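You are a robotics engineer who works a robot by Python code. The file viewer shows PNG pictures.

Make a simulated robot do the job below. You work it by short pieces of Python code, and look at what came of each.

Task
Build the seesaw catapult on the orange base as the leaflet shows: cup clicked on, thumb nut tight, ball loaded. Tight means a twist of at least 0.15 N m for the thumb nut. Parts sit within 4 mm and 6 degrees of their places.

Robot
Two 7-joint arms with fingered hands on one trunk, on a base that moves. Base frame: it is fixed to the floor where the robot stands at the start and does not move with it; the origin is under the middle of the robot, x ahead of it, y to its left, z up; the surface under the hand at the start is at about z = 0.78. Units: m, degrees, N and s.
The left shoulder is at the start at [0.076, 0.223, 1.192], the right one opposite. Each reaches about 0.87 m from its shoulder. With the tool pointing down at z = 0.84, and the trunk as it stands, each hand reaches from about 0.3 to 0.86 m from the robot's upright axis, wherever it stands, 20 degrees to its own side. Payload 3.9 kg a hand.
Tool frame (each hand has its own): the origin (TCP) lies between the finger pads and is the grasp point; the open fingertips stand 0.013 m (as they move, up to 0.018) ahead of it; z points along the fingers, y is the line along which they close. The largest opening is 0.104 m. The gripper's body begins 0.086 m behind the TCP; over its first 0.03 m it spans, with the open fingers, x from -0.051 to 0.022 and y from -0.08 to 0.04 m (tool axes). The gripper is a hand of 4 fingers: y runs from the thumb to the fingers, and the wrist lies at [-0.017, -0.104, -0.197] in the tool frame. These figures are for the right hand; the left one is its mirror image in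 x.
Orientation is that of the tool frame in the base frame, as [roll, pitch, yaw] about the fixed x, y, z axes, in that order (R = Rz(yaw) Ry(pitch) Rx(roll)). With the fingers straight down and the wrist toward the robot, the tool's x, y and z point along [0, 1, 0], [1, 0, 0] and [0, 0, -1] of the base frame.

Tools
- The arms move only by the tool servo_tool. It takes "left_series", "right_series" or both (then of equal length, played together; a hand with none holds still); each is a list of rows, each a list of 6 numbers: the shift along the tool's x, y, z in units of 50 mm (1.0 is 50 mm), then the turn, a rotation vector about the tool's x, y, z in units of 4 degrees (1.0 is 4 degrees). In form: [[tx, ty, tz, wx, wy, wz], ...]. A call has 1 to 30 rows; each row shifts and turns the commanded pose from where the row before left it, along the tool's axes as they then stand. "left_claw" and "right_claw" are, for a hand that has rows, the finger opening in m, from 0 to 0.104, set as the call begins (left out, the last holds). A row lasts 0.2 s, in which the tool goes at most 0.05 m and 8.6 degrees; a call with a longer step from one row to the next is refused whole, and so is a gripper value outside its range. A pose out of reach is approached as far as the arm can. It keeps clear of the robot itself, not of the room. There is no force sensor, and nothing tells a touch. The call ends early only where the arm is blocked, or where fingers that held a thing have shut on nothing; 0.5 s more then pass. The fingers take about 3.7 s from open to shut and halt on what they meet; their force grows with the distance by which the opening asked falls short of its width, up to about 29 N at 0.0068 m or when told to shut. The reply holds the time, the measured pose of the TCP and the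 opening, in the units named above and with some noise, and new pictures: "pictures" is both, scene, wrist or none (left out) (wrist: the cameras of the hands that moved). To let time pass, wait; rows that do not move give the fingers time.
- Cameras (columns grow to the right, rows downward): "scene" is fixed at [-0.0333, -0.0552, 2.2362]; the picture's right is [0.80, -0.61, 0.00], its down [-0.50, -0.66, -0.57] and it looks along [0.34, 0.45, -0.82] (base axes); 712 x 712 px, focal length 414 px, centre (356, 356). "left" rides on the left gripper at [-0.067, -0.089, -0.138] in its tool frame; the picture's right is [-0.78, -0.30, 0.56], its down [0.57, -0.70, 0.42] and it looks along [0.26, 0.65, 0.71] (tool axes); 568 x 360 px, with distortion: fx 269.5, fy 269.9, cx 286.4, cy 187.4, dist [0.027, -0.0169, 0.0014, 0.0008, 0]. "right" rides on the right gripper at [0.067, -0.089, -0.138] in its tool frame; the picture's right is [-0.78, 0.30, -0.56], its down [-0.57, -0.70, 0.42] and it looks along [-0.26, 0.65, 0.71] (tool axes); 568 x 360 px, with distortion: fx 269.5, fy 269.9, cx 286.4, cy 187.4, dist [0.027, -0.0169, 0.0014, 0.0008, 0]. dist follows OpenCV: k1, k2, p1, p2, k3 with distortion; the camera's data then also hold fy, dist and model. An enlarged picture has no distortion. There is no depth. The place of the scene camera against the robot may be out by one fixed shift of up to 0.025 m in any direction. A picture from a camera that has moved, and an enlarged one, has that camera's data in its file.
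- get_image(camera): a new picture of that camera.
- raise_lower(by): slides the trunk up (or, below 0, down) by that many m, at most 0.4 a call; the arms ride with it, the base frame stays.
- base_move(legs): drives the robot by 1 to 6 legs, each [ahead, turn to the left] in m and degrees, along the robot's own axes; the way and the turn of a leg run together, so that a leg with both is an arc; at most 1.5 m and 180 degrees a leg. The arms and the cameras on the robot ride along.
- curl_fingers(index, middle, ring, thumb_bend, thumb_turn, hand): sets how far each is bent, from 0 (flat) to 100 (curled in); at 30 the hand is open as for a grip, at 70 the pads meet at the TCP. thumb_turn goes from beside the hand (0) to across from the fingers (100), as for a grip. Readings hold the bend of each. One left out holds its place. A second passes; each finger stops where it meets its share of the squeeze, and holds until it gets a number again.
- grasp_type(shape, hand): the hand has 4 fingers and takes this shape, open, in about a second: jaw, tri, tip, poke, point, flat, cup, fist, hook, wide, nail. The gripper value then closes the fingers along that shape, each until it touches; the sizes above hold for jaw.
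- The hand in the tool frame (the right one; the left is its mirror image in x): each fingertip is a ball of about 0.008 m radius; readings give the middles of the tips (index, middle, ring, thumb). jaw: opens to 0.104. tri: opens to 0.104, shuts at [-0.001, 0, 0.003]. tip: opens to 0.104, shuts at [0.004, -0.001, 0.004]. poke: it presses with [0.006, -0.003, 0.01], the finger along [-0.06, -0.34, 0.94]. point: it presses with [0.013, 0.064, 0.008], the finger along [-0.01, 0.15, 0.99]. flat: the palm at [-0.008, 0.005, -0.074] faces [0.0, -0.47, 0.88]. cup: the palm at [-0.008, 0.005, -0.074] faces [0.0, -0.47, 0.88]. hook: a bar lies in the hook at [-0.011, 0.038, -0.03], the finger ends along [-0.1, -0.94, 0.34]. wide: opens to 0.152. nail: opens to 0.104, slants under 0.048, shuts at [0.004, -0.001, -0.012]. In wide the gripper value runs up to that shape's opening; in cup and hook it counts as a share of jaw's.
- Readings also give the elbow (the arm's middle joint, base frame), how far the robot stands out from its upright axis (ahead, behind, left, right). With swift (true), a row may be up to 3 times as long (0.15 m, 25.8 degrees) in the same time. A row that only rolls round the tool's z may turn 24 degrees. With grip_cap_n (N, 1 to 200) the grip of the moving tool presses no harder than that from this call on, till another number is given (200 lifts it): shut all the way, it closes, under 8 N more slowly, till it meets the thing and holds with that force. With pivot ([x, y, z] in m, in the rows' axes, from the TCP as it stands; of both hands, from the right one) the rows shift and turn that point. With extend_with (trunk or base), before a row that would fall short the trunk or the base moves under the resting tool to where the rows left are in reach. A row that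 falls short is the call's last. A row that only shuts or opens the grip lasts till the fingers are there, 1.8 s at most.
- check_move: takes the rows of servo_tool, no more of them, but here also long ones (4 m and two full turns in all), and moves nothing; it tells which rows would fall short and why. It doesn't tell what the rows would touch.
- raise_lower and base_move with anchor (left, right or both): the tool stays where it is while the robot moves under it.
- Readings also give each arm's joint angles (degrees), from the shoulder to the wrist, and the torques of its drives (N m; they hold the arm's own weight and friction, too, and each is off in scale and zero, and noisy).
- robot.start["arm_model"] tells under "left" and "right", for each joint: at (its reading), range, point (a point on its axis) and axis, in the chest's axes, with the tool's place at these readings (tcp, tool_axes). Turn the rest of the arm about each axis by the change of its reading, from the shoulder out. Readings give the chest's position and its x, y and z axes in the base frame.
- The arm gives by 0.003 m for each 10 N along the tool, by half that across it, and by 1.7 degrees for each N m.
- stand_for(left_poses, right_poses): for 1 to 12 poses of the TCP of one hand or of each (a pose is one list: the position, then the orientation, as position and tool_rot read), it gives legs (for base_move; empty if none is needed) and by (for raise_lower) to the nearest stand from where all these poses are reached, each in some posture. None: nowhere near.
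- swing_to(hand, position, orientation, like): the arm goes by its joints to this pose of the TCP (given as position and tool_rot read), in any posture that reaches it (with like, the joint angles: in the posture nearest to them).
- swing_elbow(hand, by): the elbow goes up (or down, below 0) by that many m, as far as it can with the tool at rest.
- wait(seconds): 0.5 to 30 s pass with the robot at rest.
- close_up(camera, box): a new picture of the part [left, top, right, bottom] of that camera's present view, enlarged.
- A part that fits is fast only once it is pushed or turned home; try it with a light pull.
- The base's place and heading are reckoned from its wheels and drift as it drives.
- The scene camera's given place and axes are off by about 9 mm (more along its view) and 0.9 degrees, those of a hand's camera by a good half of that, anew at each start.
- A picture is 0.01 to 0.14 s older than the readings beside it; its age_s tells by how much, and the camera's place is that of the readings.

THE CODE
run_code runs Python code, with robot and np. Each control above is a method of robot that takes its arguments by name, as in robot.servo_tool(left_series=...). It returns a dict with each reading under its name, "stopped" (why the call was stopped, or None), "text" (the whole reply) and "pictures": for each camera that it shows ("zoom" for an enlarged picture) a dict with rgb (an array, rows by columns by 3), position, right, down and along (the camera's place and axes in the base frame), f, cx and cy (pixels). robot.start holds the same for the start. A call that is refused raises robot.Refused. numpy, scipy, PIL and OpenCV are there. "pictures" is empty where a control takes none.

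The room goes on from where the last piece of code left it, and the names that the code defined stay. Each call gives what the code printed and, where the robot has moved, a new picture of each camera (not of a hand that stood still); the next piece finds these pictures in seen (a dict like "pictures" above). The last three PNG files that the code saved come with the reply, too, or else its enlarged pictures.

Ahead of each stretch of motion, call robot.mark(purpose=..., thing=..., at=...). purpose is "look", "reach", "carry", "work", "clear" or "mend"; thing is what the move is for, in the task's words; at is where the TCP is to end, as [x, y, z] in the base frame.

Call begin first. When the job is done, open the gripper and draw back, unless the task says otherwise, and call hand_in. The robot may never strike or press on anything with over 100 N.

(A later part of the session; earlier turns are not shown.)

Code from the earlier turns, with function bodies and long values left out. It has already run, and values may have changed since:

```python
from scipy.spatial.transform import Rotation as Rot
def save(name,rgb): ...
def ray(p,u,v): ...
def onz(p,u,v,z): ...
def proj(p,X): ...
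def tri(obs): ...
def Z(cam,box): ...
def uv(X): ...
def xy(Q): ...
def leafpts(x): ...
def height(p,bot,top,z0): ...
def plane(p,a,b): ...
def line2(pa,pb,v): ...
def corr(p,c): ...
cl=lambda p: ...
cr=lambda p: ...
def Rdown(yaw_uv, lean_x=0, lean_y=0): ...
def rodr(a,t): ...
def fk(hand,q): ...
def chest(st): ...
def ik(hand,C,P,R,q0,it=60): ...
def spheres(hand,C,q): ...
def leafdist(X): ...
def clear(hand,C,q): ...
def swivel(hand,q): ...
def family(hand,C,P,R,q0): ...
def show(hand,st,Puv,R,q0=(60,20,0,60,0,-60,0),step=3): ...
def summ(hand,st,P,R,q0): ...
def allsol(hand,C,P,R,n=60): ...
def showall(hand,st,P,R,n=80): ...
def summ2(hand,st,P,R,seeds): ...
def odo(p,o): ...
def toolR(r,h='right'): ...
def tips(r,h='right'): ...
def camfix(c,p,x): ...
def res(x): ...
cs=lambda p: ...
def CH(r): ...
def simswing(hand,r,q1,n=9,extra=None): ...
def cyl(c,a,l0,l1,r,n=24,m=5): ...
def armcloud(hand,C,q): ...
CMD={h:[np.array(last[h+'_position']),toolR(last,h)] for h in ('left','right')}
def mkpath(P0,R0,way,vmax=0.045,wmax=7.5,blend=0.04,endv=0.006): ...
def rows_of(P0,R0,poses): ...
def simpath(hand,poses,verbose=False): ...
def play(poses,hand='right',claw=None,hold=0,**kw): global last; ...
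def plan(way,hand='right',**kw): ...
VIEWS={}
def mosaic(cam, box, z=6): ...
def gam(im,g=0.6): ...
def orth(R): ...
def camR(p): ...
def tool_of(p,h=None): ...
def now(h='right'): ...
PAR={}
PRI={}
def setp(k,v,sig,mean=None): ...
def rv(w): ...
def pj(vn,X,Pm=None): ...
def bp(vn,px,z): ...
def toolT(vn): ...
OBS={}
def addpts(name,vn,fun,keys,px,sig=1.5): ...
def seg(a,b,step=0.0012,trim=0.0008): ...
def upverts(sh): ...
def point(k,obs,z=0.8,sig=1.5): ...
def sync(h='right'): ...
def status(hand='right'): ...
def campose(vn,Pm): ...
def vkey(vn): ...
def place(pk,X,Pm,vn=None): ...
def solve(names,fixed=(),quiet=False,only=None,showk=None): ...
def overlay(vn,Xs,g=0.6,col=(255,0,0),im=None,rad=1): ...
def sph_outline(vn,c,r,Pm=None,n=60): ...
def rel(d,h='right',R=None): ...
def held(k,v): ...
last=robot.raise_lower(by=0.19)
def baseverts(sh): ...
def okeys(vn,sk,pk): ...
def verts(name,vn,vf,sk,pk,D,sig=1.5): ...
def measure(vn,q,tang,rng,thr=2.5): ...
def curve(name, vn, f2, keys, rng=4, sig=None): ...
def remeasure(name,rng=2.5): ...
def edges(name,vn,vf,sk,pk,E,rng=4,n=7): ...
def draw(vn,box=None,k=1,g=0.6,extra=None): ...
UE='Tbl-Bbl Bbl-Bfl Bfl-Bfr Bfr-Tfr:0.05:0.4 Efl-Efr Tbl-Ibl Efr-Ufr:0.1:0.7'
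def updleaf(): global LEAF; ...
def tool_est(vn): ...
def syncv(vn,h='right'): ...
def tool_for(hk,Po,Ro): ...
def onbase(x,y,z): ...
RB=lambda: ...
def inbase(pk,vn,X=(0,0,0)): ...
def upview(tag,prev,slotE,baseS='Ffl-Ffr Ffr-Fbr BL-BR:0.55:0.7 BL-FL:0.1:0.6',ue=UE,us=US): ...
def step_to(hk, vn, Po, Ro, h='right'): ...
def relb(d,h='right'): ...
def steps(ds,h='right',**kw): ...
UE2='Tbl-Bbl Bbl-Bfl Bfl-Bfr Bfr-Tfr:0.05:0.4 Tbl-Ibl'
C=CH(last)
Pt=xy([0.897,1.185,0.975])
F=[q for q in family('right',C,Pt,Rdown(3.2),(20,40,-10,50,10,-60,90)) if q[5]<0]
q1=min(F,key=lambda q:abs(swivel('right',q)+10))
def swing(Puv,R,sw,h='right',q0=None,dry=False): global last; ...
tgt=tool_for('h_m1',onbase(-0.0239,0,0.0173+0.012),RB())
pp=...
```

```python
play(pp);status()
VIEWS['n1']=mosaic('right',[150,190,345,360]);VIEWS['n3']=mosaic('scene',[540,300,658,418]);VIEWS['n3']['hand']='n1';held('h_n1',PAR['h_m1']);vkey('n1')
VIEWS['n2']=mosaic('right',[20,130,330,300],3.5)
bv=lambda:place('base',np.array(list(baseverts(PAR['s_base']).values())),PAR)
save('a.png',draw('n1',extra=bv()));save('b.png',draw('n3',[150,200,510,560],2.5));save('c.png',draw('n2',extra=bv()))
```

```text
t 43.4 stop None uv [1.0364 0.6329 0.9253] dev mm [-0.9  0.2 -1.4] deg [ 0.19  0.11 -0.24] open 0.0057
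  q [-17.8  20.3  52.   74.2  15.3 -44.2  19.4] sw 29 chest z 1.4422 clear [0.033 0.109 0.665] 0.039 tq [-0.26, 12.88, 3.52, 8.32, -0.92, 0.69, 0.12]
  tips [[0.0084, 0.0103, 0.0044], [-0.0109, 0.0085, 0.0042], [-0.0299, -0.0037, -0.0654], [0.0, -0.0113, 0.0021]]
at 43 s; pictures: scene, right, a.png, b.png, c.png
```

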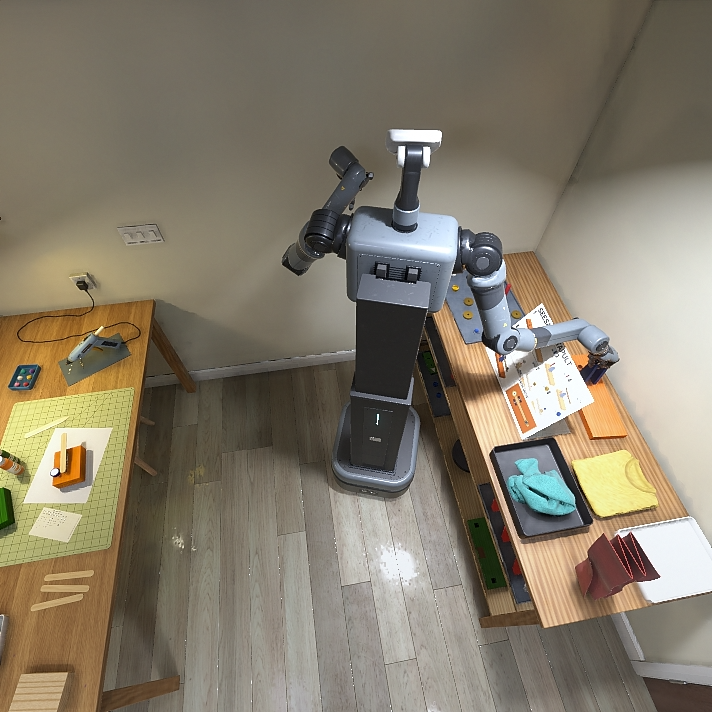

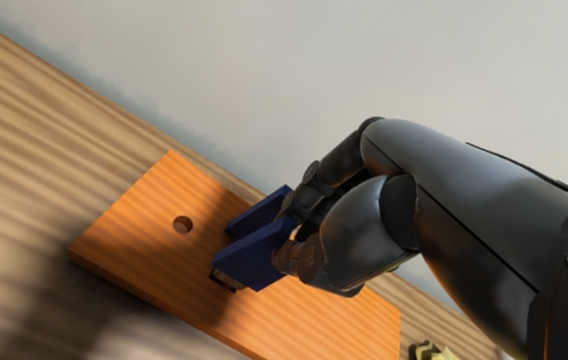

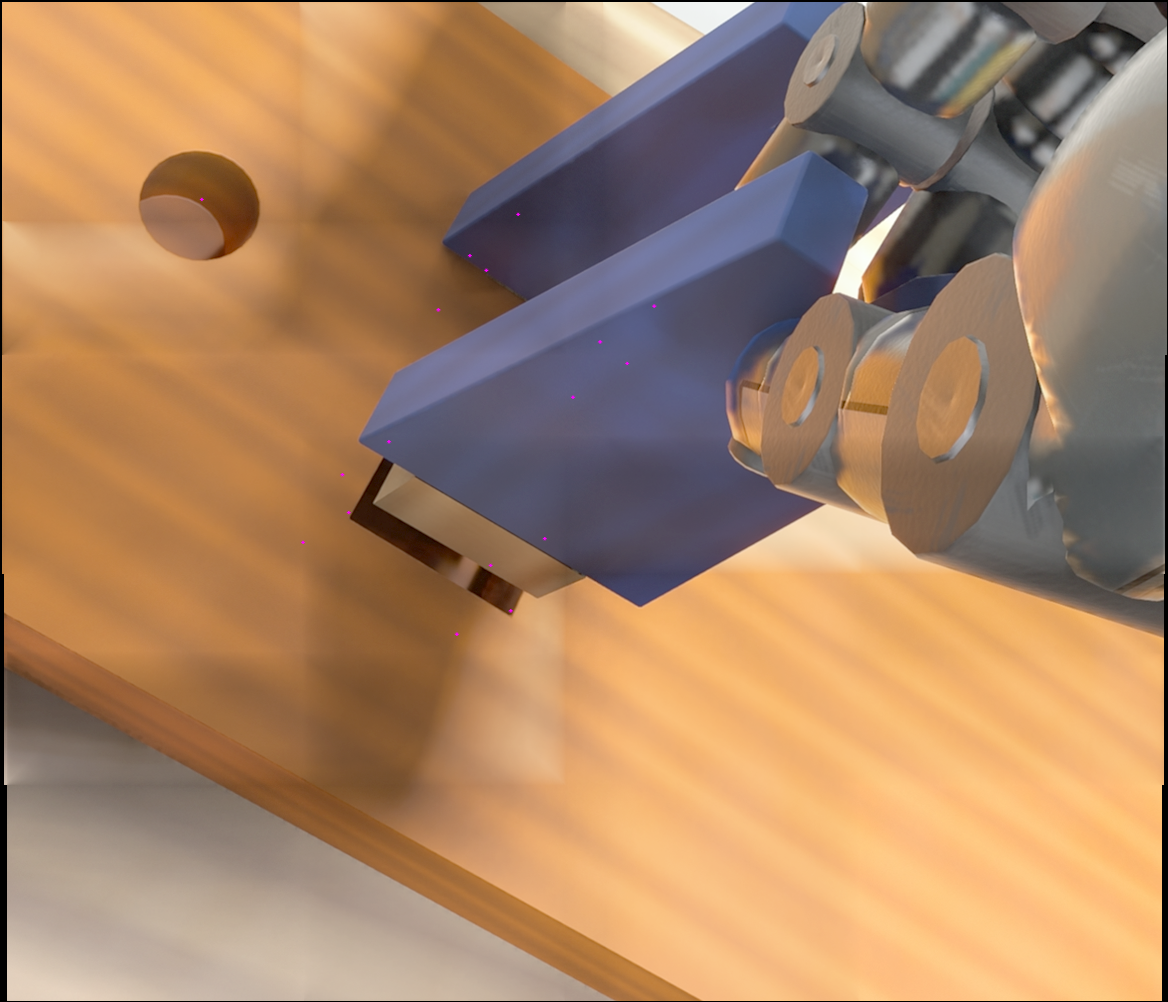

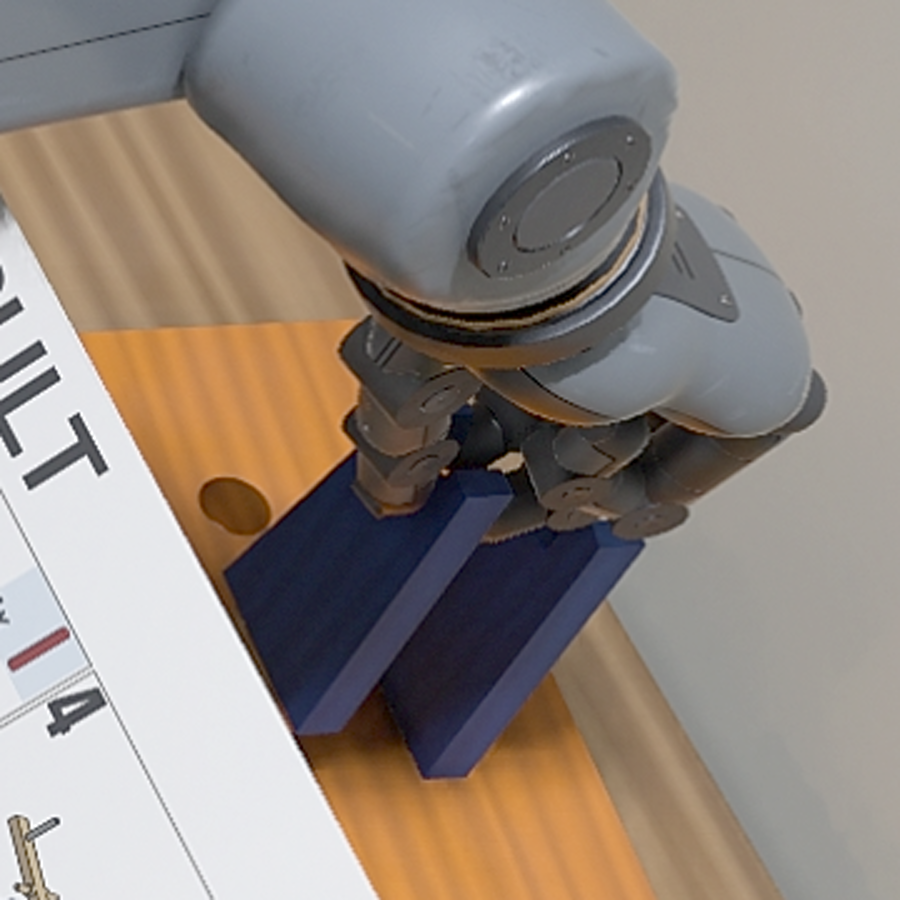

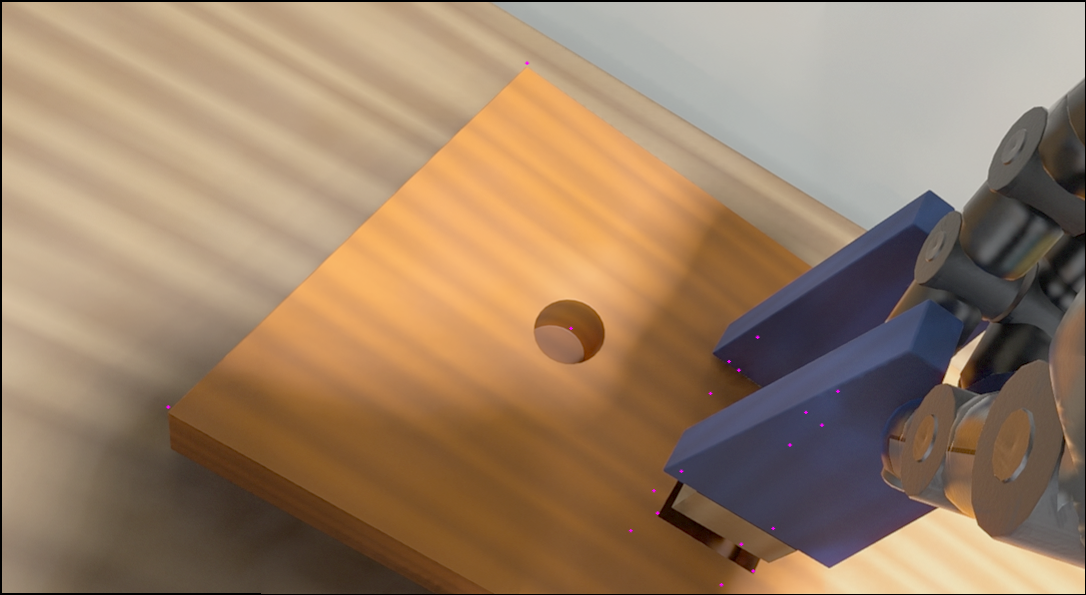

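```python
def circle(name,vn,cf,sk,pk,rng=4,arcs=((0,360),),n=24):
    # cf(shape)->(centre,radius) in the object's frame, circle about its z
    T=np.concatenate([np.radians(np.linspace(a_,b_,max(3,int(n*(b_-a_)/360)),endpoint=(b_-a_)<360)) for a_,b_ in arcs])
    def f2(Pm,eps):
        c,r=cf(Pm[sk]);return place(pk,np.array(c)+r*np.c_[np.cos(T+eps),np.sin(T+eps),0*T],Pm,vn)
    curve(name,vn,f2,okeys(vn,sk,pk),rng)
holec=lambda sh:((0,sh[3],0),sh[7])
setp('upF',np.r_[onbase(0.0239,0,0),PAR['base'][3:]],[.003]*3+[.02]*3)
def nearfit(tag,slot='Nfl-Nfr Nfl-Nbl:0.1:0.6',ue=UE,new=None):
    a,b,c=tag+'1',tag+'3',tag+'2'
    if new:
        VIEWS[a]=mosaic('right',[150,190,345,360]);VIEWS[b]=mosaic('scene',[540,300,658,418]);VIEWS[b]['hand']=a;held('h_'+a,PAR[new]);VIEWS[c]=mosaic('right',[20,110,330,300],3.5)
    for rg in (16,7,3):
        N=['be_'+a,'bh_'+a,'ue_'+a,'be_'+c]
        edges(N[0],a,baseverts,'s_base','base','FL-FR:0.25:0.6 '+(slot if rg<10 else ''),rg);circle(N[1],a,holec,'s_base','base',rg);edges(N[2],a,upverts,'s_up','h_'+a,ue,min(rg,10))
        edges(N[3],c,baseverts,'s_base','base','FL-BL BL-BR:0.03:0.3',min(rg,9))
        if rg<10:
            N+=['ue_'+b];edges(N[-1],b,upverts,'s_up','h_'+a,'Bfl-Tfl:0.2:0.55 Bbr-Tbr:0.2:0.9 Bfr-Tfr:0.3:0.9',2.5)
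        solve(N,only=['h_'+a,vkey(a),'s_base'] if not new else ['h_'+a,vkey(a)],quiet=rg>3,fixed=['s_base'])
    print('tenon',inbase('h_'+a,a,(0,0,-0.0173)))
    save('a.png',draw(a,[100,100,900,700]));save('b.png',draw(b,[150,260,430,540],2.5))
nearfit('n');solve(list(OBS),showk=['s_base','base','right']);print(inbase('h_n1','n1',(0,0,-0.0173)))
play(plan([step_to('h_n1','n1',onbase(-0.0239,0,0.0173+0.0045),RB())]));status()
nearfit('o',slot='',new='h_n1')
```

```text
h_n1 [-0.0031 -0.0016 -0.0889 -0.0116  0.0173 -0.0246] +- [0.1 0.1 0.3 1.7 1.3 4.3]
  v_r43.4 [ 0.0006  0.0002  0.0002  0.0009 -0.0007 -0.0001] +- [0.3 0.3 0.3 1.2 1.2 1.1]
  med res {'be_n1': 0.27, 'bh_n1': 1.48, 'ue_n1': 0.24, 'be_n2': 0.31, 'ue_n3': 0.08}
tenon (array([-23.96,   0.44,  10.21]), array([ 0.14, -0.04,  1.  ]))
  base [ 1.0594  0.6299  0.8089  0.0001 -0.0001 -0.1057] +- [0.8 0.7 1.4 0.9 1.  1.5]
  right [-0.0015  0.0012 -0.003   0.001  -0.004   0.0144] +- [0.5 0.5 1.4 1.5 1.7 1.2]
  s_base [0.0646 0.1198 0.24   0.0619 0.0239 0.0064 0.0154 0.0086 0.0288 0.0224] +- [0.1 0.2 0.4 0.2 0.1 0.  0.  0.2 0.8 0.6]
  med res {'k_0': 3.26, 'k_1': 3.59, 'k_2': 2.76, 'k_3': 2.89, 'p_w3_d2': 3.63, 'p_w3_k1': 0.51, 'up2_k1': 0.49, 'ue_m1': 0.11, 'be_n1': 0.2, 'bh_n1': 0.4, 'ue_n1': 0.23, 'be_n2': 0.15, 'ue_n3': 0.08}
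(array([-23.97,   0.43,  10.17]), array([ 0.12, -0.06,  1.01]))
step mm [ 0.16 -0.25 -5.68] deg [-0.11  0.07 -1.01]
t 43.9 stop None uv [1.0375 0.633  0.9214] dev mm [0.  0.5 0.3] deg [ 0.05  0.19 -0.2 ] open 0.0057
  q [-17.1  20.2  52.2  73.1  14.  -43.7  20.5] sw 29 chest z 1.4421 clear [0.029 0.108 0.663] 0.035 tq [0.41, 13.11, 3.38, 7.85, -0.98, 0.83, 0.17]
  tips [[0.0084, 0.0103, 0.0044], [-0.0109, 0.0085, 0.0042], [-0.0299, -0.0037, -0.0654], [0.0, -0.0113, 0.0021]]
  h_o1 [-0.0029 -0.0018 -0.0894 -0.0108  0.0186 -0.0233] +- [0.1 0.1 0.3 1.7 1.3 4.4]
  v_r43.9 [ 0.     -0.     -0.0006  0.0006  0.0002  0.0001] +- [0.3 0.3 0.4 1.3 1.2 1.2]
  med res {'be_o1': 0.27, 'bh_o1': 1.46, 'ue_o1': 0.38, 'be_o2': 1.11, 'ue_o3': 0.09}
tenon (array([-23.27,   0.19,   5.1 ]), array([0.12, 0.  , 0.05]))
at 44 s; pictures: scene, right, a.png, b.png
```

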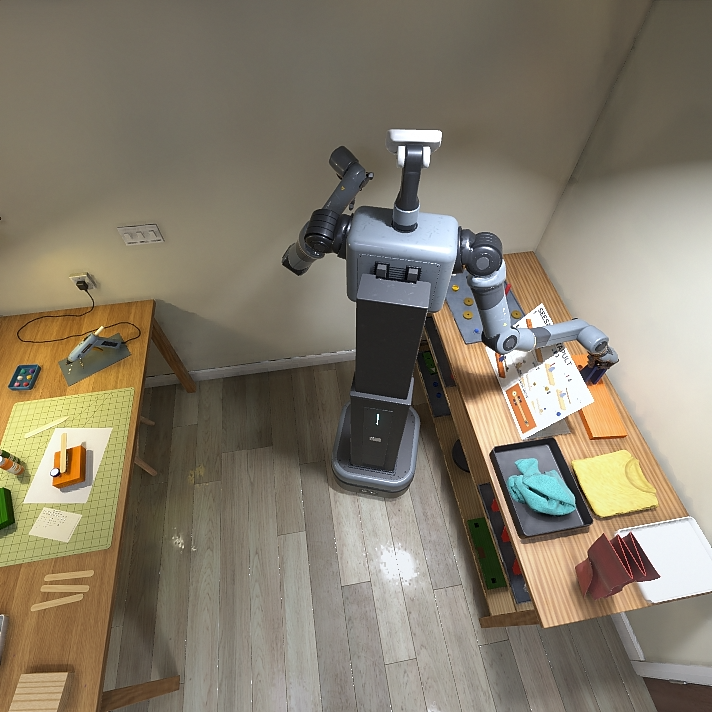

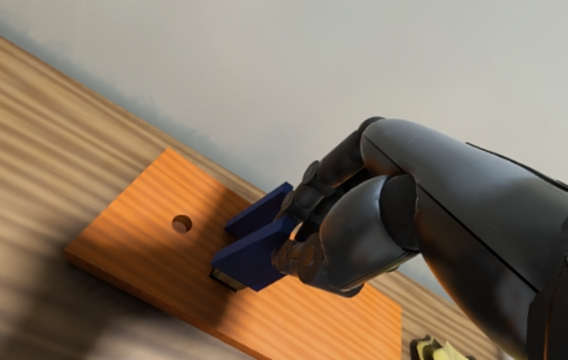

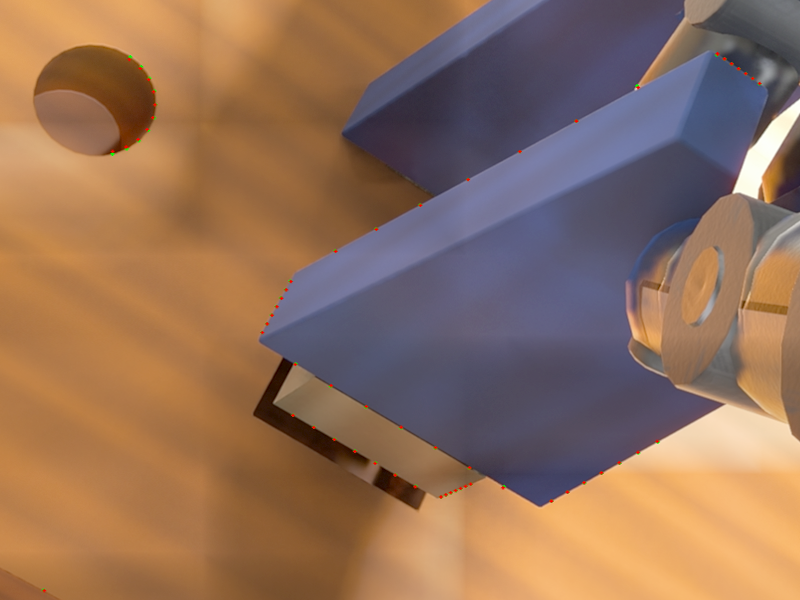

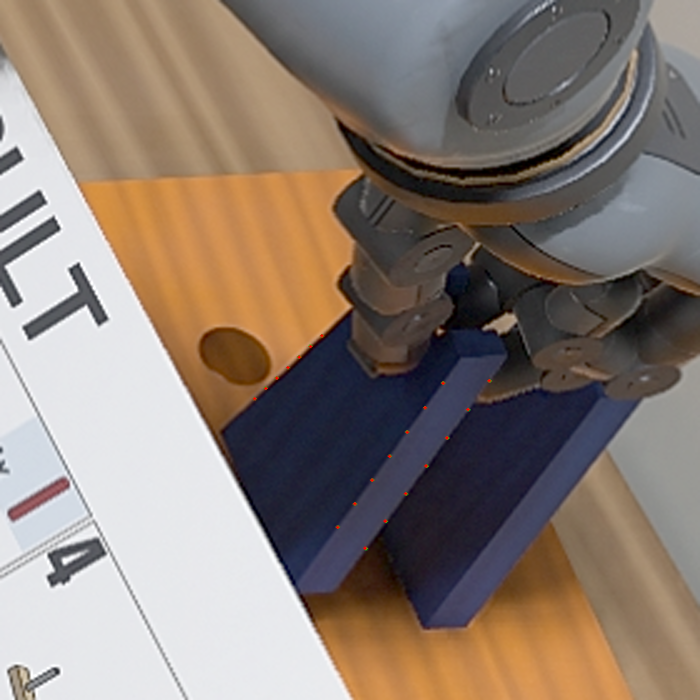

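```python
PAR['s_base'][7]=0.0094;PRI['s_base'][0][7]=0.0094
nearfit('n');nearfit('o');solve(list(OBS),showk=['s_base','base']);print(inbase('h_o1','o1',(0,0,-0.0173)))
save('a.png',draw('o1',[100,100,900,700]))
```

```text
h_n1 [-0.003  -0.0017 -0.089  -0.0117  0.0168 -0.0244] +- [0.1 0.1 0.3 1.7 1.3 4.3]
  v_r43.4 [ 0.0005  0.0002  0.0001  0.0008 -0.0007 -0.0005] +- [0.3 0.3 0.3 1.2 1.2 0.9]
  med res {'be_n1': 0.21, 'bh_n1': 0.2, 'ue_n1': 0.22, 'be_n2': 0.17, 'ue_n3': 0.08}
tenon (array([-23.97,   0.42,  10.23]), array([ 0.13, -0.07,  1.  ]))
  h_o1 [-0.003  -0.0017 -0.089  -0.0114  0.0171 -0.023 ] +- [0.1 0.1 0.3 1.7 1.3 4.3]
  v_r43.9 [-0.0002 -0.0004  0.0003  0.0004  0.0002 -0.0006] +- [0.3 0.3 0.3 1.2 1.2 0.9]
  med res {'be_o1': 0.09, 'bh_o1': 0.23, 'ue_o1': 0.23, 'be_o2': 0.24, 'ue_o3': 0.09}
tenon (array([-23.61,  -0.25,   6.4 ]), array([ 0.08, -0.08,  0.03]))
  base [ 1.0595  0.6299  0.8088  0.0001 -0.0001 -0.1057] +- [0.8 0.7 1.3 0.9 1.  1.4]
  s_base [0.0646 0.1198 0.24   0.062  0.0239 0.0064 0.0154 0.0094 0.0288 0.0224] +- [0.1 0.2 0.4 0.1 0.1 0.  0.  0.  0.8 0.6]
  med res {'k_0': 3.31, 'k_1': 3.67, 'k_2': 2.74, 'k_3': 2.87, 'p_w3_d2': 3.64, 'ue_n1': 0.22, 'be_n2': 0.14, 'ue_n3': 0.07, 'be_o1': 0.1, 'bh_o1': 0.18, 'ue_o1': 0.22, 'be_o2': 0.18, 'ue_o3': 0.08}
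(array([-23.61,  -0.24,   6.4 ]), array([ 0.08, -0.09,  0.03]))
at 44 s; pictures: b.png, a.png
```

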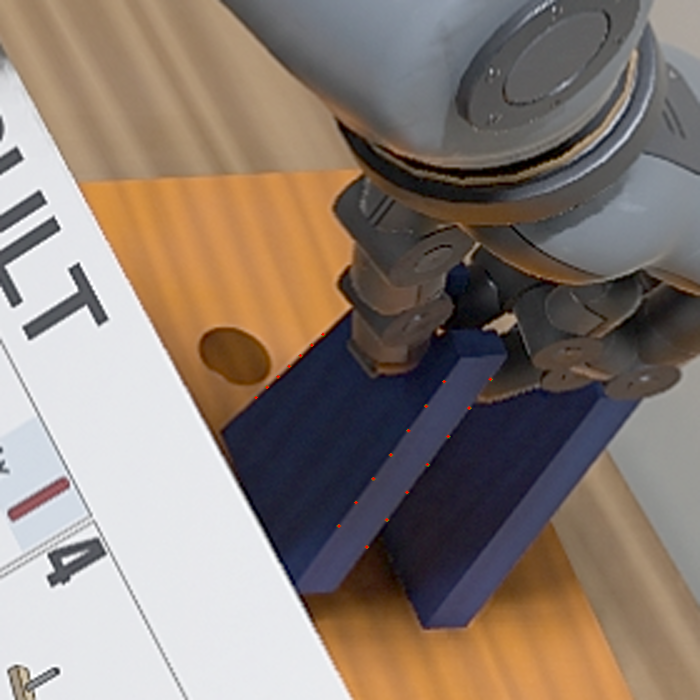

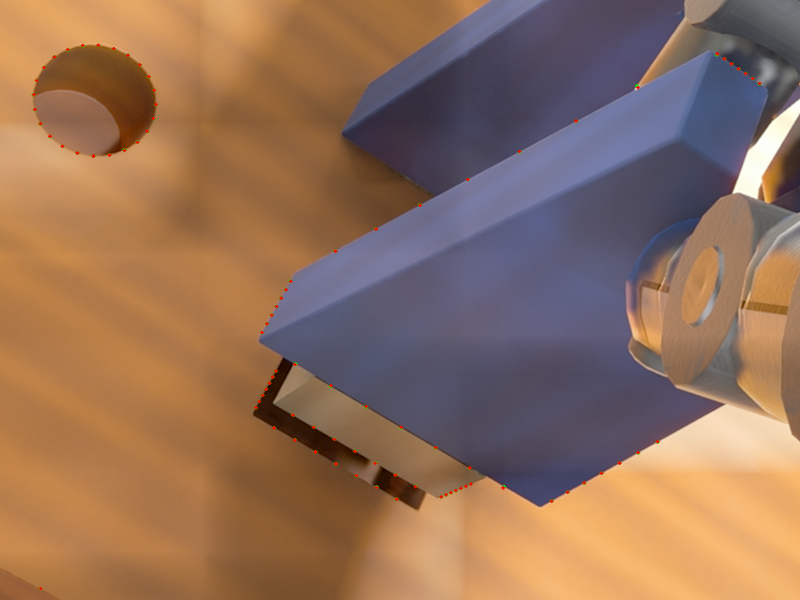

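```python
steps([(-0.4,0.2,-z) for z in (2.5,5,7.5,10)]);status()
nearfit('p',slot='',ue=UE2,new='h_o1')
t_,a_=inbase('h_p1','p1',(0,0,-0.0173))
if t_[2]<-2 and abs(t_[0]+23.9)<0.8 and abs(t_[1])<0.8:
    robot.mark(purpose='work',thing='second blue upright',at=list(xy(relb((0,0,-14))[0])))
    dz=17.3+t_[2]+2.2
    steps([(0,0,-z) for z in np.linspace(0,dz,7)[1:]]);status()
    nearfit('q',slot='',ue=UE2,new='h_p1')
```

```text
t 45.1 stop None uv [1.0377 0.6329 0.9113] dev mm [0.5 0.2 0.2] deg [ 0.13  0.27 -0.16] open 0.0057
  q [-16.3  20.4  51.9  70.7  13.7 -41.9  20.4] sw 28 chest z 1.4422 clear [0.02  0.108 0.662] 0.027 tq [-0.3, 12.21, 3.41, 8.52, -0.95, 0.75, 0.18]
  tips [[0.0084, 0.0103, 0.0044], [-0.0109, 0.0085, 0.0042], [-0.0299, -0.0037, -0.0654], [0.0, -0.0113, 0.0021]]
  h_p1 [-0.003  -0.0017 -0.0892 -0.0117  0.017  -0.0244] +- [0.1 0.1 0.3 1.9 1.7 4.6]
  v_r45.1 [-0.0002  0.0001 -0.0006  0.0002  0.0006  0.0005] +- [0.3 0.3 0.4 1.3 1.2 1. ]
  med res {'be_p1': 0.3, 'bh_p1': 0.15, 'ue_p1': 0.21, 'be_p2': 0.11, 'ue_p3': 0.07}
tenon (array([-23.67,   0.34,  -4.64]), array([ 0.13,  0.01, -0.04]))
t 46.7 stop None uv [1.0375 0.6338 0.8967] dev mm [0.3 1.1 0.5] deg [-0.1   0.22 -0.21] open 0.0058
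  q [-15.3  20.9  51.5  67.2  13.4 -39.3  20.2] sw 28 chest z 1.4418 clear [0.008 0.11  0.66 ] 0.015 tq [0.24, 10.99, 2.47, 6.82, -0.78, 0.53, 0.12]
  tips [[0.0084, 0.0103, 0.0044], [-0.0109, 0.0085, 0.0042], [-0.0299, -0.0037, -0.0654], [-0.0007, -0.0121, 0.0015]]
  h_q1 [-0.0036 -0.0019 -0.0888 -0.012   0.0225 -0.0188] +- [0.1 0.1 0.3 1.8 1.6 4.5]
  v_r46.7 [ 0.0001 -0.0005  0.0005 -0.0002 -0.0002 -0.0002] +- [0.3 0.3 0.3 1.3 1.2 1. ]
  med res {'be_q1': 0.2, 'bh_q1': 0.17, 'ue_q1': 0.25, 'be_q2': 0.18, 'ue_q3': 0.12}
tenon (array([-23.71,   0.24, -17.68]), array([0.05, 0.04, 0.29]))
at 47 s; pictures: scene, right, a.png, b.png
```

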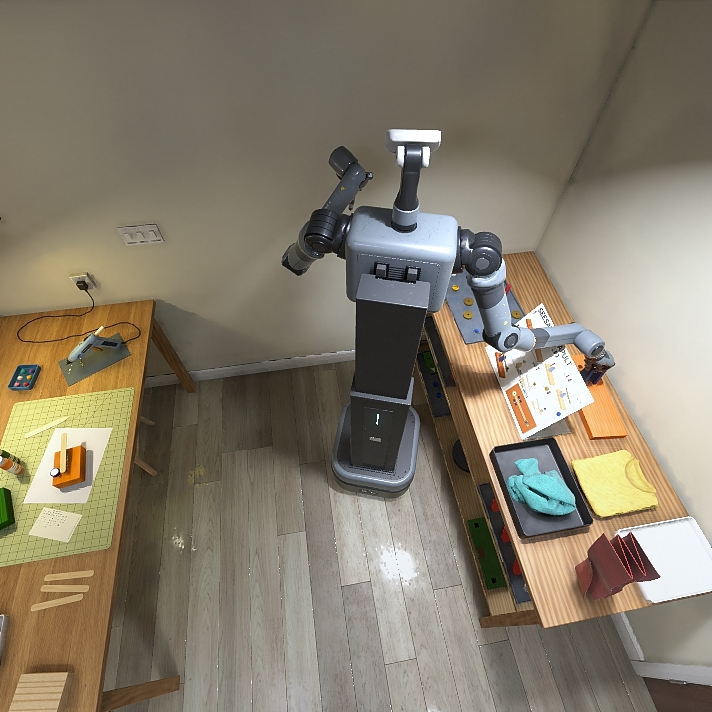

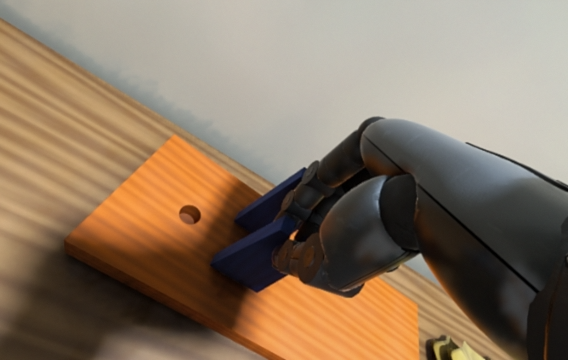

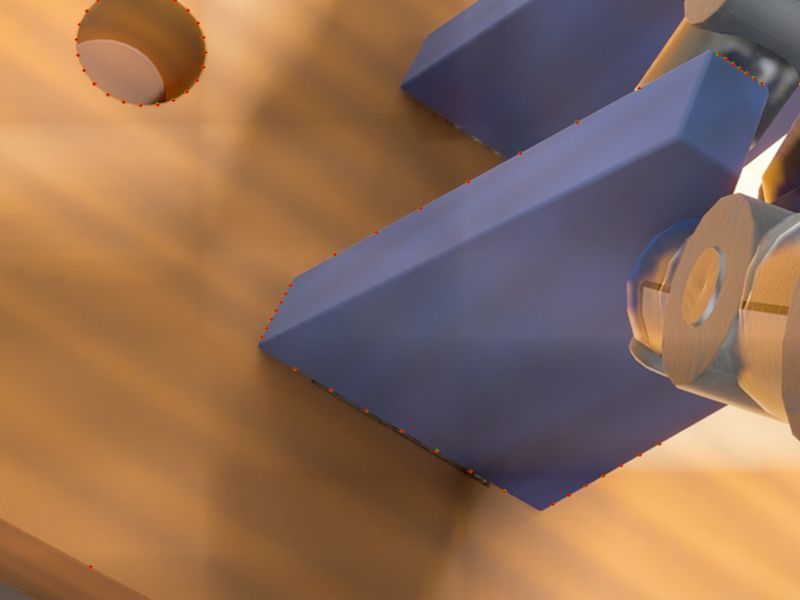

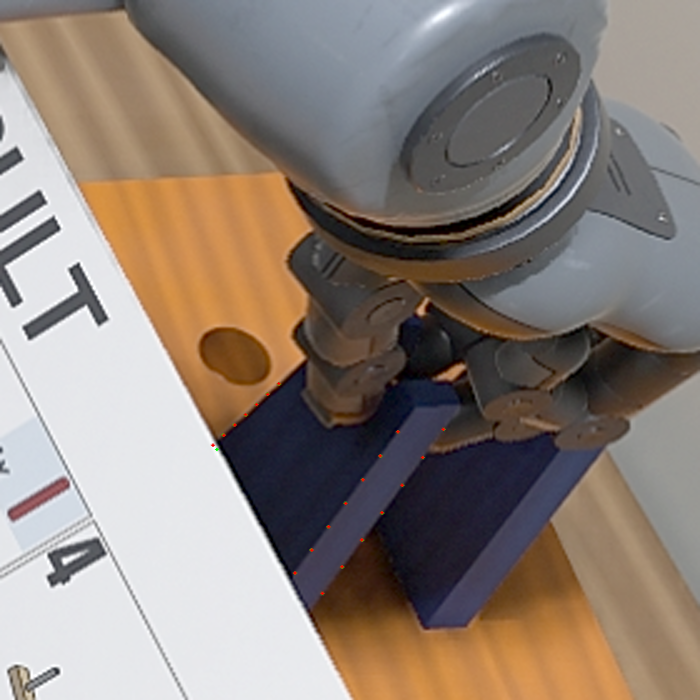

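```python
setp('upN',np.r_[onbase(-0.0239,0,0),PAR['base'][3:]],[.003]*3+[.02]*3)
robot.mark(purpose='clear',thing='second blue upright',at=list(xy([1.037,0.64,0.96])))
P0=uv(CMD['right'][0]);R_=CMD['right'][1]
pp=[(xy(P0+[0,0,z]),R_) for z in (0.001,0.002,0.002,0.008,0.02,0.04)]
pq=mkpath(*pp[-1],[(xy(P0+[0,0.02,0.09]),R_),(xy([1.02,0.92,1.02]),Rdown(10)),(xy([0.905,1.10,0.965]),Rdown(22)),(xy([0.9015,1.1075,0.915]),Rdown(22))],blend=0.03)
simpath('right',pp+pq)
back=mkpath(*pq[-1],[(xy([1.02,0.92,1.02]),Rdown(20)),(xy(onbase(0,0.062,0.13)),Rdown(20)),(xy(onbase(0,0.062,0.069)),Rdown(20))]);simpath('right',pp+pq+back)
print(robot.check_move(right_series=rows_of(*CMD['right'],pp+pq))['text'])
play(pp,claw=0.022)
robot.mark(purpose='reach',thing='red post',at=list(xy([0.9015,1.1075,0.872])))
play(pq,claw=0.038);status()
VIEWS['r1']=mosaic('right',[175,190,330,335]);save('a.png',draw('r1',extra=PAR['p_post']))
VIEWS['r2']=mosaic('right',[20,200,460,360],3);save('b.png',draw('r2'))
VIEWS['r3']=mosaic('scene',[540,300,658,418]);save('c.png',draw('r3'))
```

```text
sim: n 22 min clear [0.008 0.11  0.254 0.015] err 0.0002 q [ 10.   8.  16.  69. -19. -52.  43.] sw 2
sim: n 37 min clear [0.008 0.076 0.254 0.015] err 0.0002 q [-12.  34.  41.  53.  43. -35. -14.] sw 35
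every row is in reach
right fingertips at the last pose, as now bent (base frame): [[1.33, 0.555, 0.911], [1.327, 0.536, 0.911], [1.312, 0.519, 0.98], [1.307, 0.548, 0.913]]
t 52.0 stop None uv [0.9016 1.1077 0.9124] dev mm [ 0.1  0.2 -2.6] deg [-0.09  0.11  0.18] open 0.0373
  q [  8.4  13.1   8.9  69.7 -15.7 -52.6  49.3] sw 11 chest z 1.4417 clear [0.17  0.238 0.254] 0.171 tq [11.62, 5.9, 0.75, 8.73, -1.15, 0.6, 0.2]
  tips [[0.0096, 0.0264, 0.0038], [-0.0106, 0.0267, 0.0041], [-0.0299, -0.007, -0.0541], [0.0004, -0.0278, 0.0032]]
at 52 s; pictures: scene, right, a.png, b.png, c.png
```

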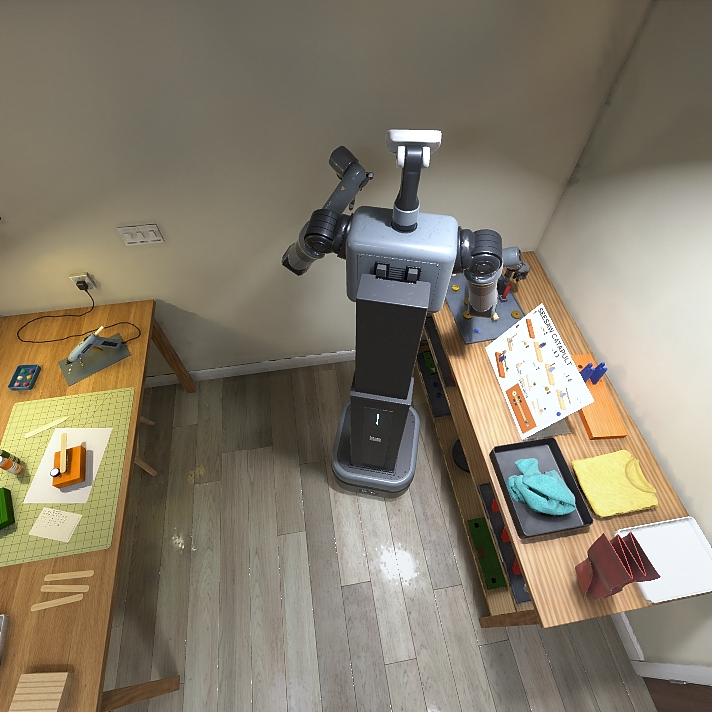

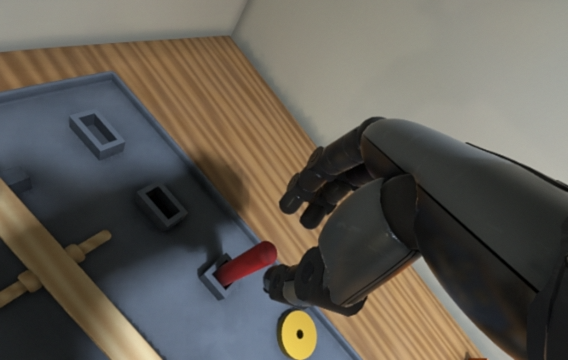

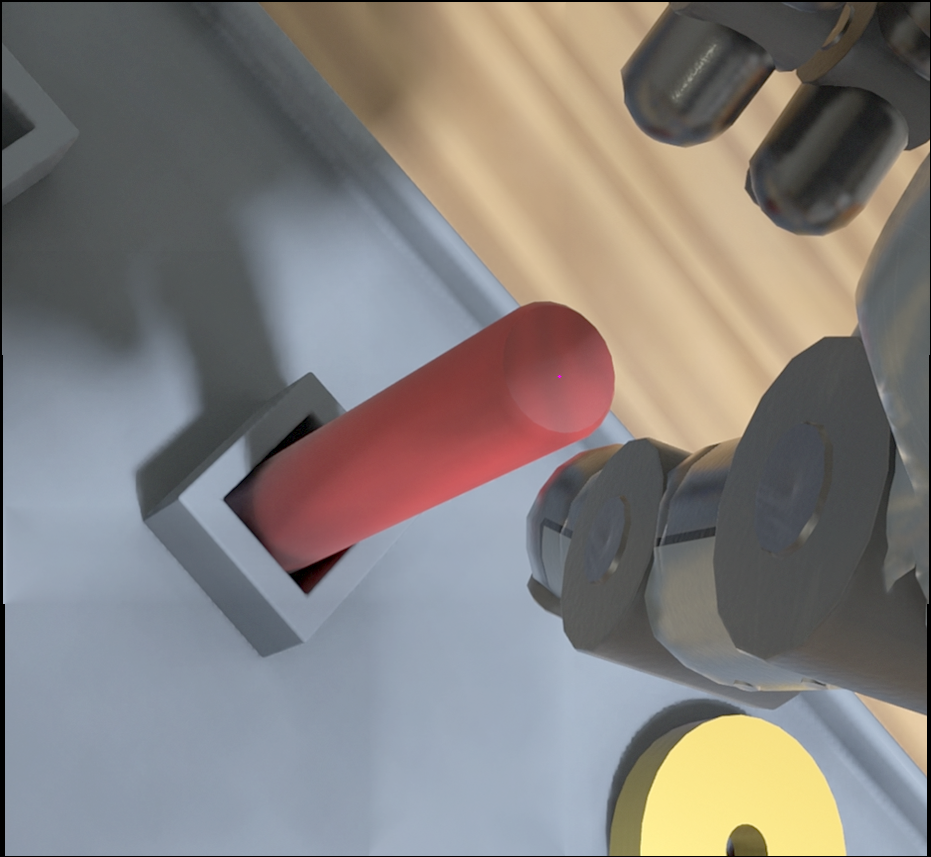

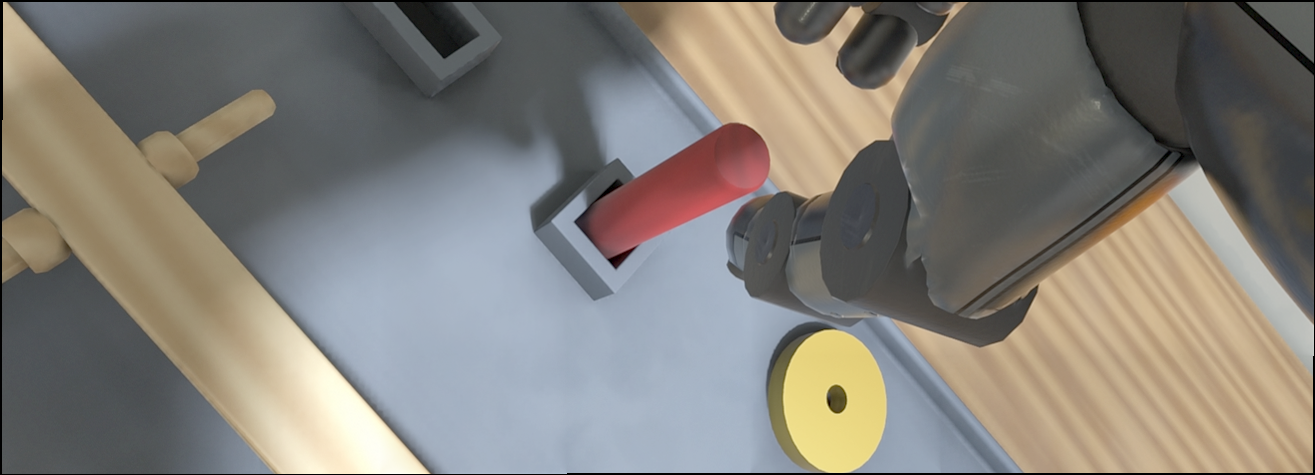

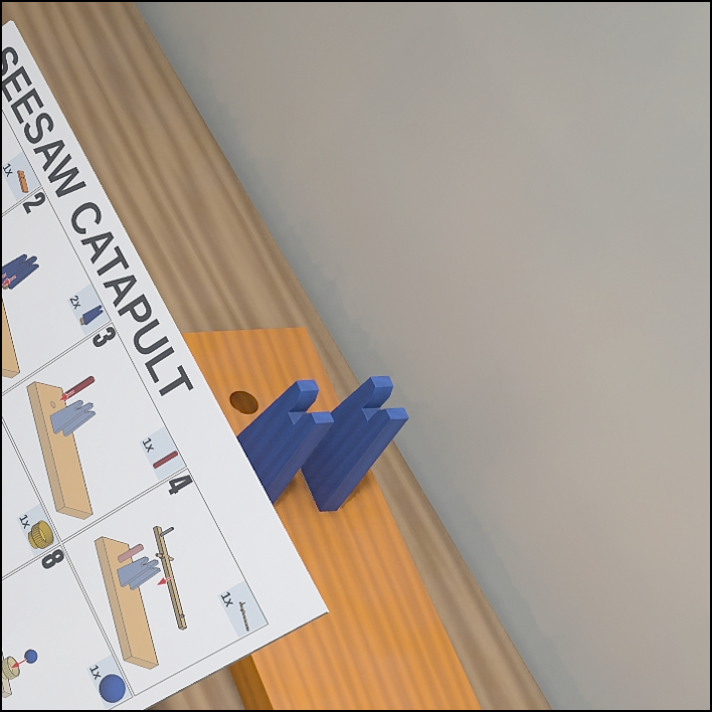

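```python
def sil(name,vn,cf,sk,pk,spans,rng=4,n=7,ax=(0,0,1)):
    # outline of a cylinder: cf(shape)->(point,radius); spans=[(side,z0,z1)]
    Zs=np.concatenate([np.linspace(a_,b_,n) for _,a_,b_ in spans]);Sg=np.repeat([g for g,_,_ in spans],n);ax=np.array(ax,float)
    def f2(Pm,eps):
        c,r=cf(Pm[sk]);Q=place(pk,np.array([c,np.add(c,ax)]),Pm,vn);a_=Q[1]-Q[0];o,_=campose(vn,Pm)
        d=o-Q[0];d-=a_*(d@a_);L=np.linalg.norm(d);d/=L;e=np.cross(a_,d)
        return Q[0]+np.outer(Zs+eps*0.1,a_)+d*r*r/L+np.outer(Sg,e)*r*np.sqrt(1-(r/L)**2)
    curve(name,vn,f2,okeys(vn,sk,pk),rng)
setp('s_post',[0.009,0.096],[0.0005,0.005]);setp('post',np.r_[PAR['p_post'],0,0,0],[.01]*3+[.03,.03,1e-4])
ptop=lambda sh:((0,0,0),sh[0]);pbot=lambda sh:((0,0,-sh[1]),sh[0])
setp('s_w',[0.022,0.004,0.010],[0.0004,0.001,0.001]);setp('w3',np.r_[PAR['p_w3'],0,0,0],[.01]*3+[.001,.001,1e-4])
wtop=lambda sh:((0,0,0),sh[0]);whole=lambda sh:((0,0,0),sh[1]);wbot=lambda sh:((0,0,-sh[2]),sh[0])
point('post',[('r1',560,366)]);point('w3',[('r2',837,399)]);solve(list(OBS),quiet=True);PAR['post'][:3]=PAR['p_post'];PAR['w3'][:3]=PAR['p_w3']
for rg in (7,3):
    for vn in ('r1','k1'):
        circle('pc_'+vn,vn,ptop,'s_post','post',rg);sil('ps_'+vn,vn,ptop,'s_post','post',[(1,-0.06,-0.008),(-1,-0.06,-0.008)],rg)
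    sil('ps_K1','K1',ptop,'s_post','post',[(1,-0.06,-0.008),(-1,-0.06,-0.008)],3)
    for vn in ('r2','k1'):
        circle('w3o_'+vn,vn,wtop,'s_w','w3',rg);circle('w3i_'+vn,vn,whole,'s_w','w3',min(rg,4),n=12)
    solve(list(OBS),showk=['post','s_post','w3','s_w','right',vkey('r1')],quiet=rg>3)
print(tool_est('r1')[0],uv(CMD['right'][0]))
def goto_step(vn,Puv,R,h='right'):
    t,Rr=tool_est(vn);return uv(CMD[h][0])+np.array(Puv)-t,R
Rg=Rdown(22);Pg=PAR['post'][:3]+[0,0,-0.009]-uv(Rg@np.array([-0.001,-0.001,0]))
play(plan([goto_step('r1',Pg,Rg)],vmax=0.02));play([],claw=0.0,hold=1,grip_cap_n=15);status()
VIEWS['s1']=mosaic('right',[175,190,330,305]);save('a.png',draw('s1'))
```

```text
post [ 0.9014  1.1073  0.8784  0.0015  0.0029 -0.    ] +- [0.8 0.6 1.2 2.4 3.7 0.1]
  right [-0.0014  0.0012 -0.003   0.0009 -0.0041  0.0147] +- [0.5 0.5 1.3 1.4 1.6 1.1]
  s_post [0.0089 0.096 ] +- [0. 5.]
  s_w [0.022  0.0043 0.01  ] +- [0.1 0.1 1. ]
  v_r52.0 [-0.0003 -0.0003 -0.0001 -0.0006  0.0003 -0.0004] +- [0.5 0.4 0.5 1.3 1.4 1.4]
  w3 [ 0.9268  1.0092  0.7919 -0.      0.      0.    ] +- [0.9 0.8 1.7 1.  1.  0.1]
  med res {'k_0': 3.58, 'k_1': 3.99, 'k_2': 2.53, 'k_3': 2.71, 'p_w3_d2': 3.67, 'ps_r1': 0.1, 'pc_k1': 0.23, 'ps_k1': 0.14, 'ps_K1': 0.09, 'w3o_r2': 0.11, 'w3i_r2': 0.03, 'w3o_k1': 0.09, 'w3i_k1': 0.06}
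[0.9012 1.1074 0.9123] [0.9015 1.1075 0.915 ]
t 54.8 stop None uv [0.9022 1.1089 0.8734] dev mm [-0.1  0.1  1.2] deg [-0.05  0.06  0.16] open 0.0094
  q [ 11.   13.2   8.3  59.2 -18.3 -45.3  53.4] sw 10 chest z 1.4401 clear [0.161 0.238 0.252] 0.162 tq [12.0, 6.56, 0.73, 8.44, -1.1, 0.61, 0.2]
  tips [[0.0083, 0.0118, 0.0036], [-0.011, 0.008, 0.0049], [-0.0308, -0.007, -0.0584], [0.0001, -0.0155, 0.003]]
at 55 s; pictures: scene, right, a.png
```

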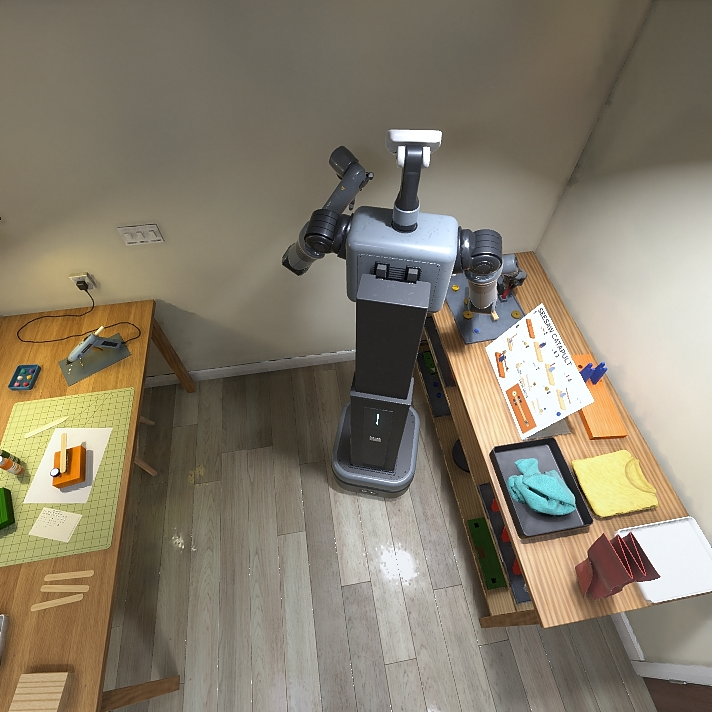

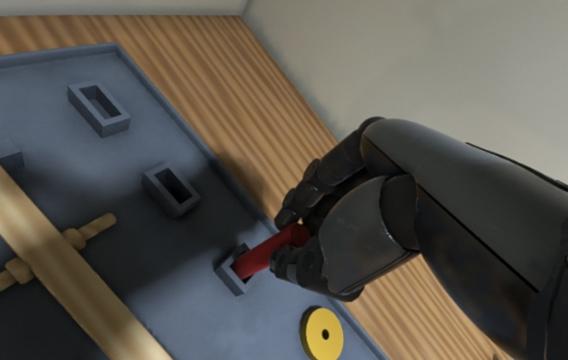

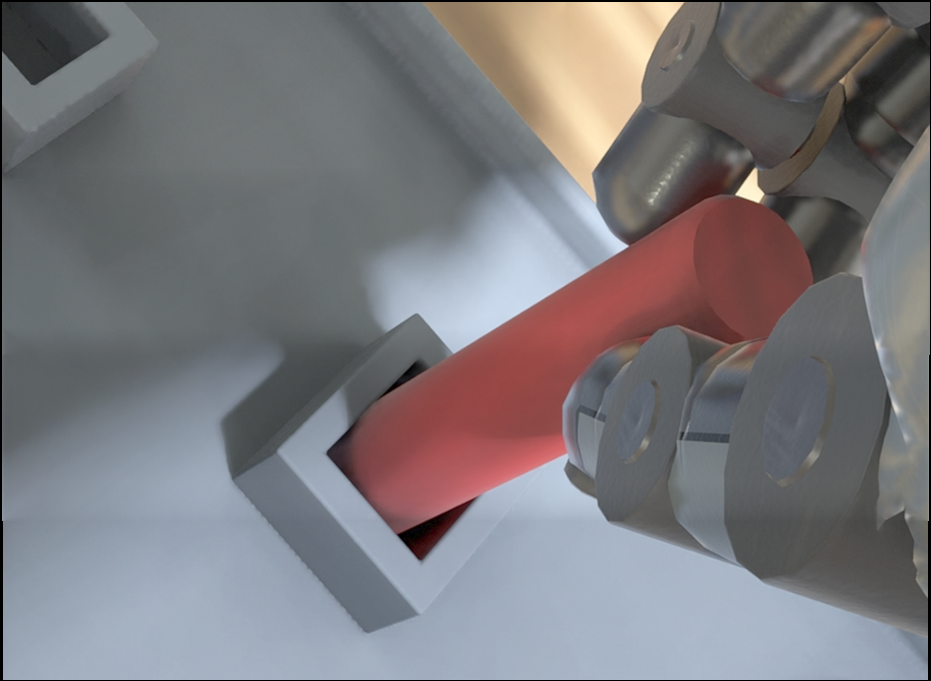

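```python
VIEWS['s2']=mosaic('right',[0,140,200,360],4)
robot.mark(purpose='carry',thing='red post',at=list(xy(onbase(0,0.062,0.072))))
play(plan([rel((0,0,0.045))],vmax=0.018,endv=0.018));status()
VIEWS['t1']=mosaic('right',[175,190,330,305]);VIEWS['t3']=mosaic('scene',[450,225,568,343]);VIEWS['t3']['hand']='t1'
VIEWS['t2']=mosaic('right',[0,140,200,360],4)
def heldr(k,v): setp(k,v,[.02]*3+[.2,.2,1e-4])
heldr('h_t1',[-0.001,0,0.006,0,0,0]);vkey('t1')
cc=lambda r,z,n=24:np.c_[r*np.cos(np.linspace(0,6.283,n)),r*np.sin(np.linspace(0,6.283,n)),np.full(n,z)]
X=place('h_t1',np.vstack([cc(.009,0),cc(.009,-.096)]),PAR,'t1')
save('a.png',draw('t1',extra=X));save('b.png',draw('t3',extra=X));save('c.png',draw('t2'))
```

```text
t 55.9 stop None uv [0.902  1.1096 0.9186] dev mm [-0.2  0.8  1.5] deg [-0.07  0.05  0.09] open 0.0089
  q [  8.5  12.9   9.3  70.7 -15.6 -53.5  48.6] sw 10 chest z 1.4401 clear [0.172 0.239 0.252] 0.174 tq [12.02, 6.65, 1.09, 8.95, -1.05, 0.4, 0.14]
  tips [[0.0077, 0.011, 0.0042], [-0.011, 0.008, 0.0049], [-0.0301, -0.0049, -0.0634], [0.0005, -0.0155, 0.0029]]
at 56 s; pictures: scene, right, a.png, b.png, c.png
```

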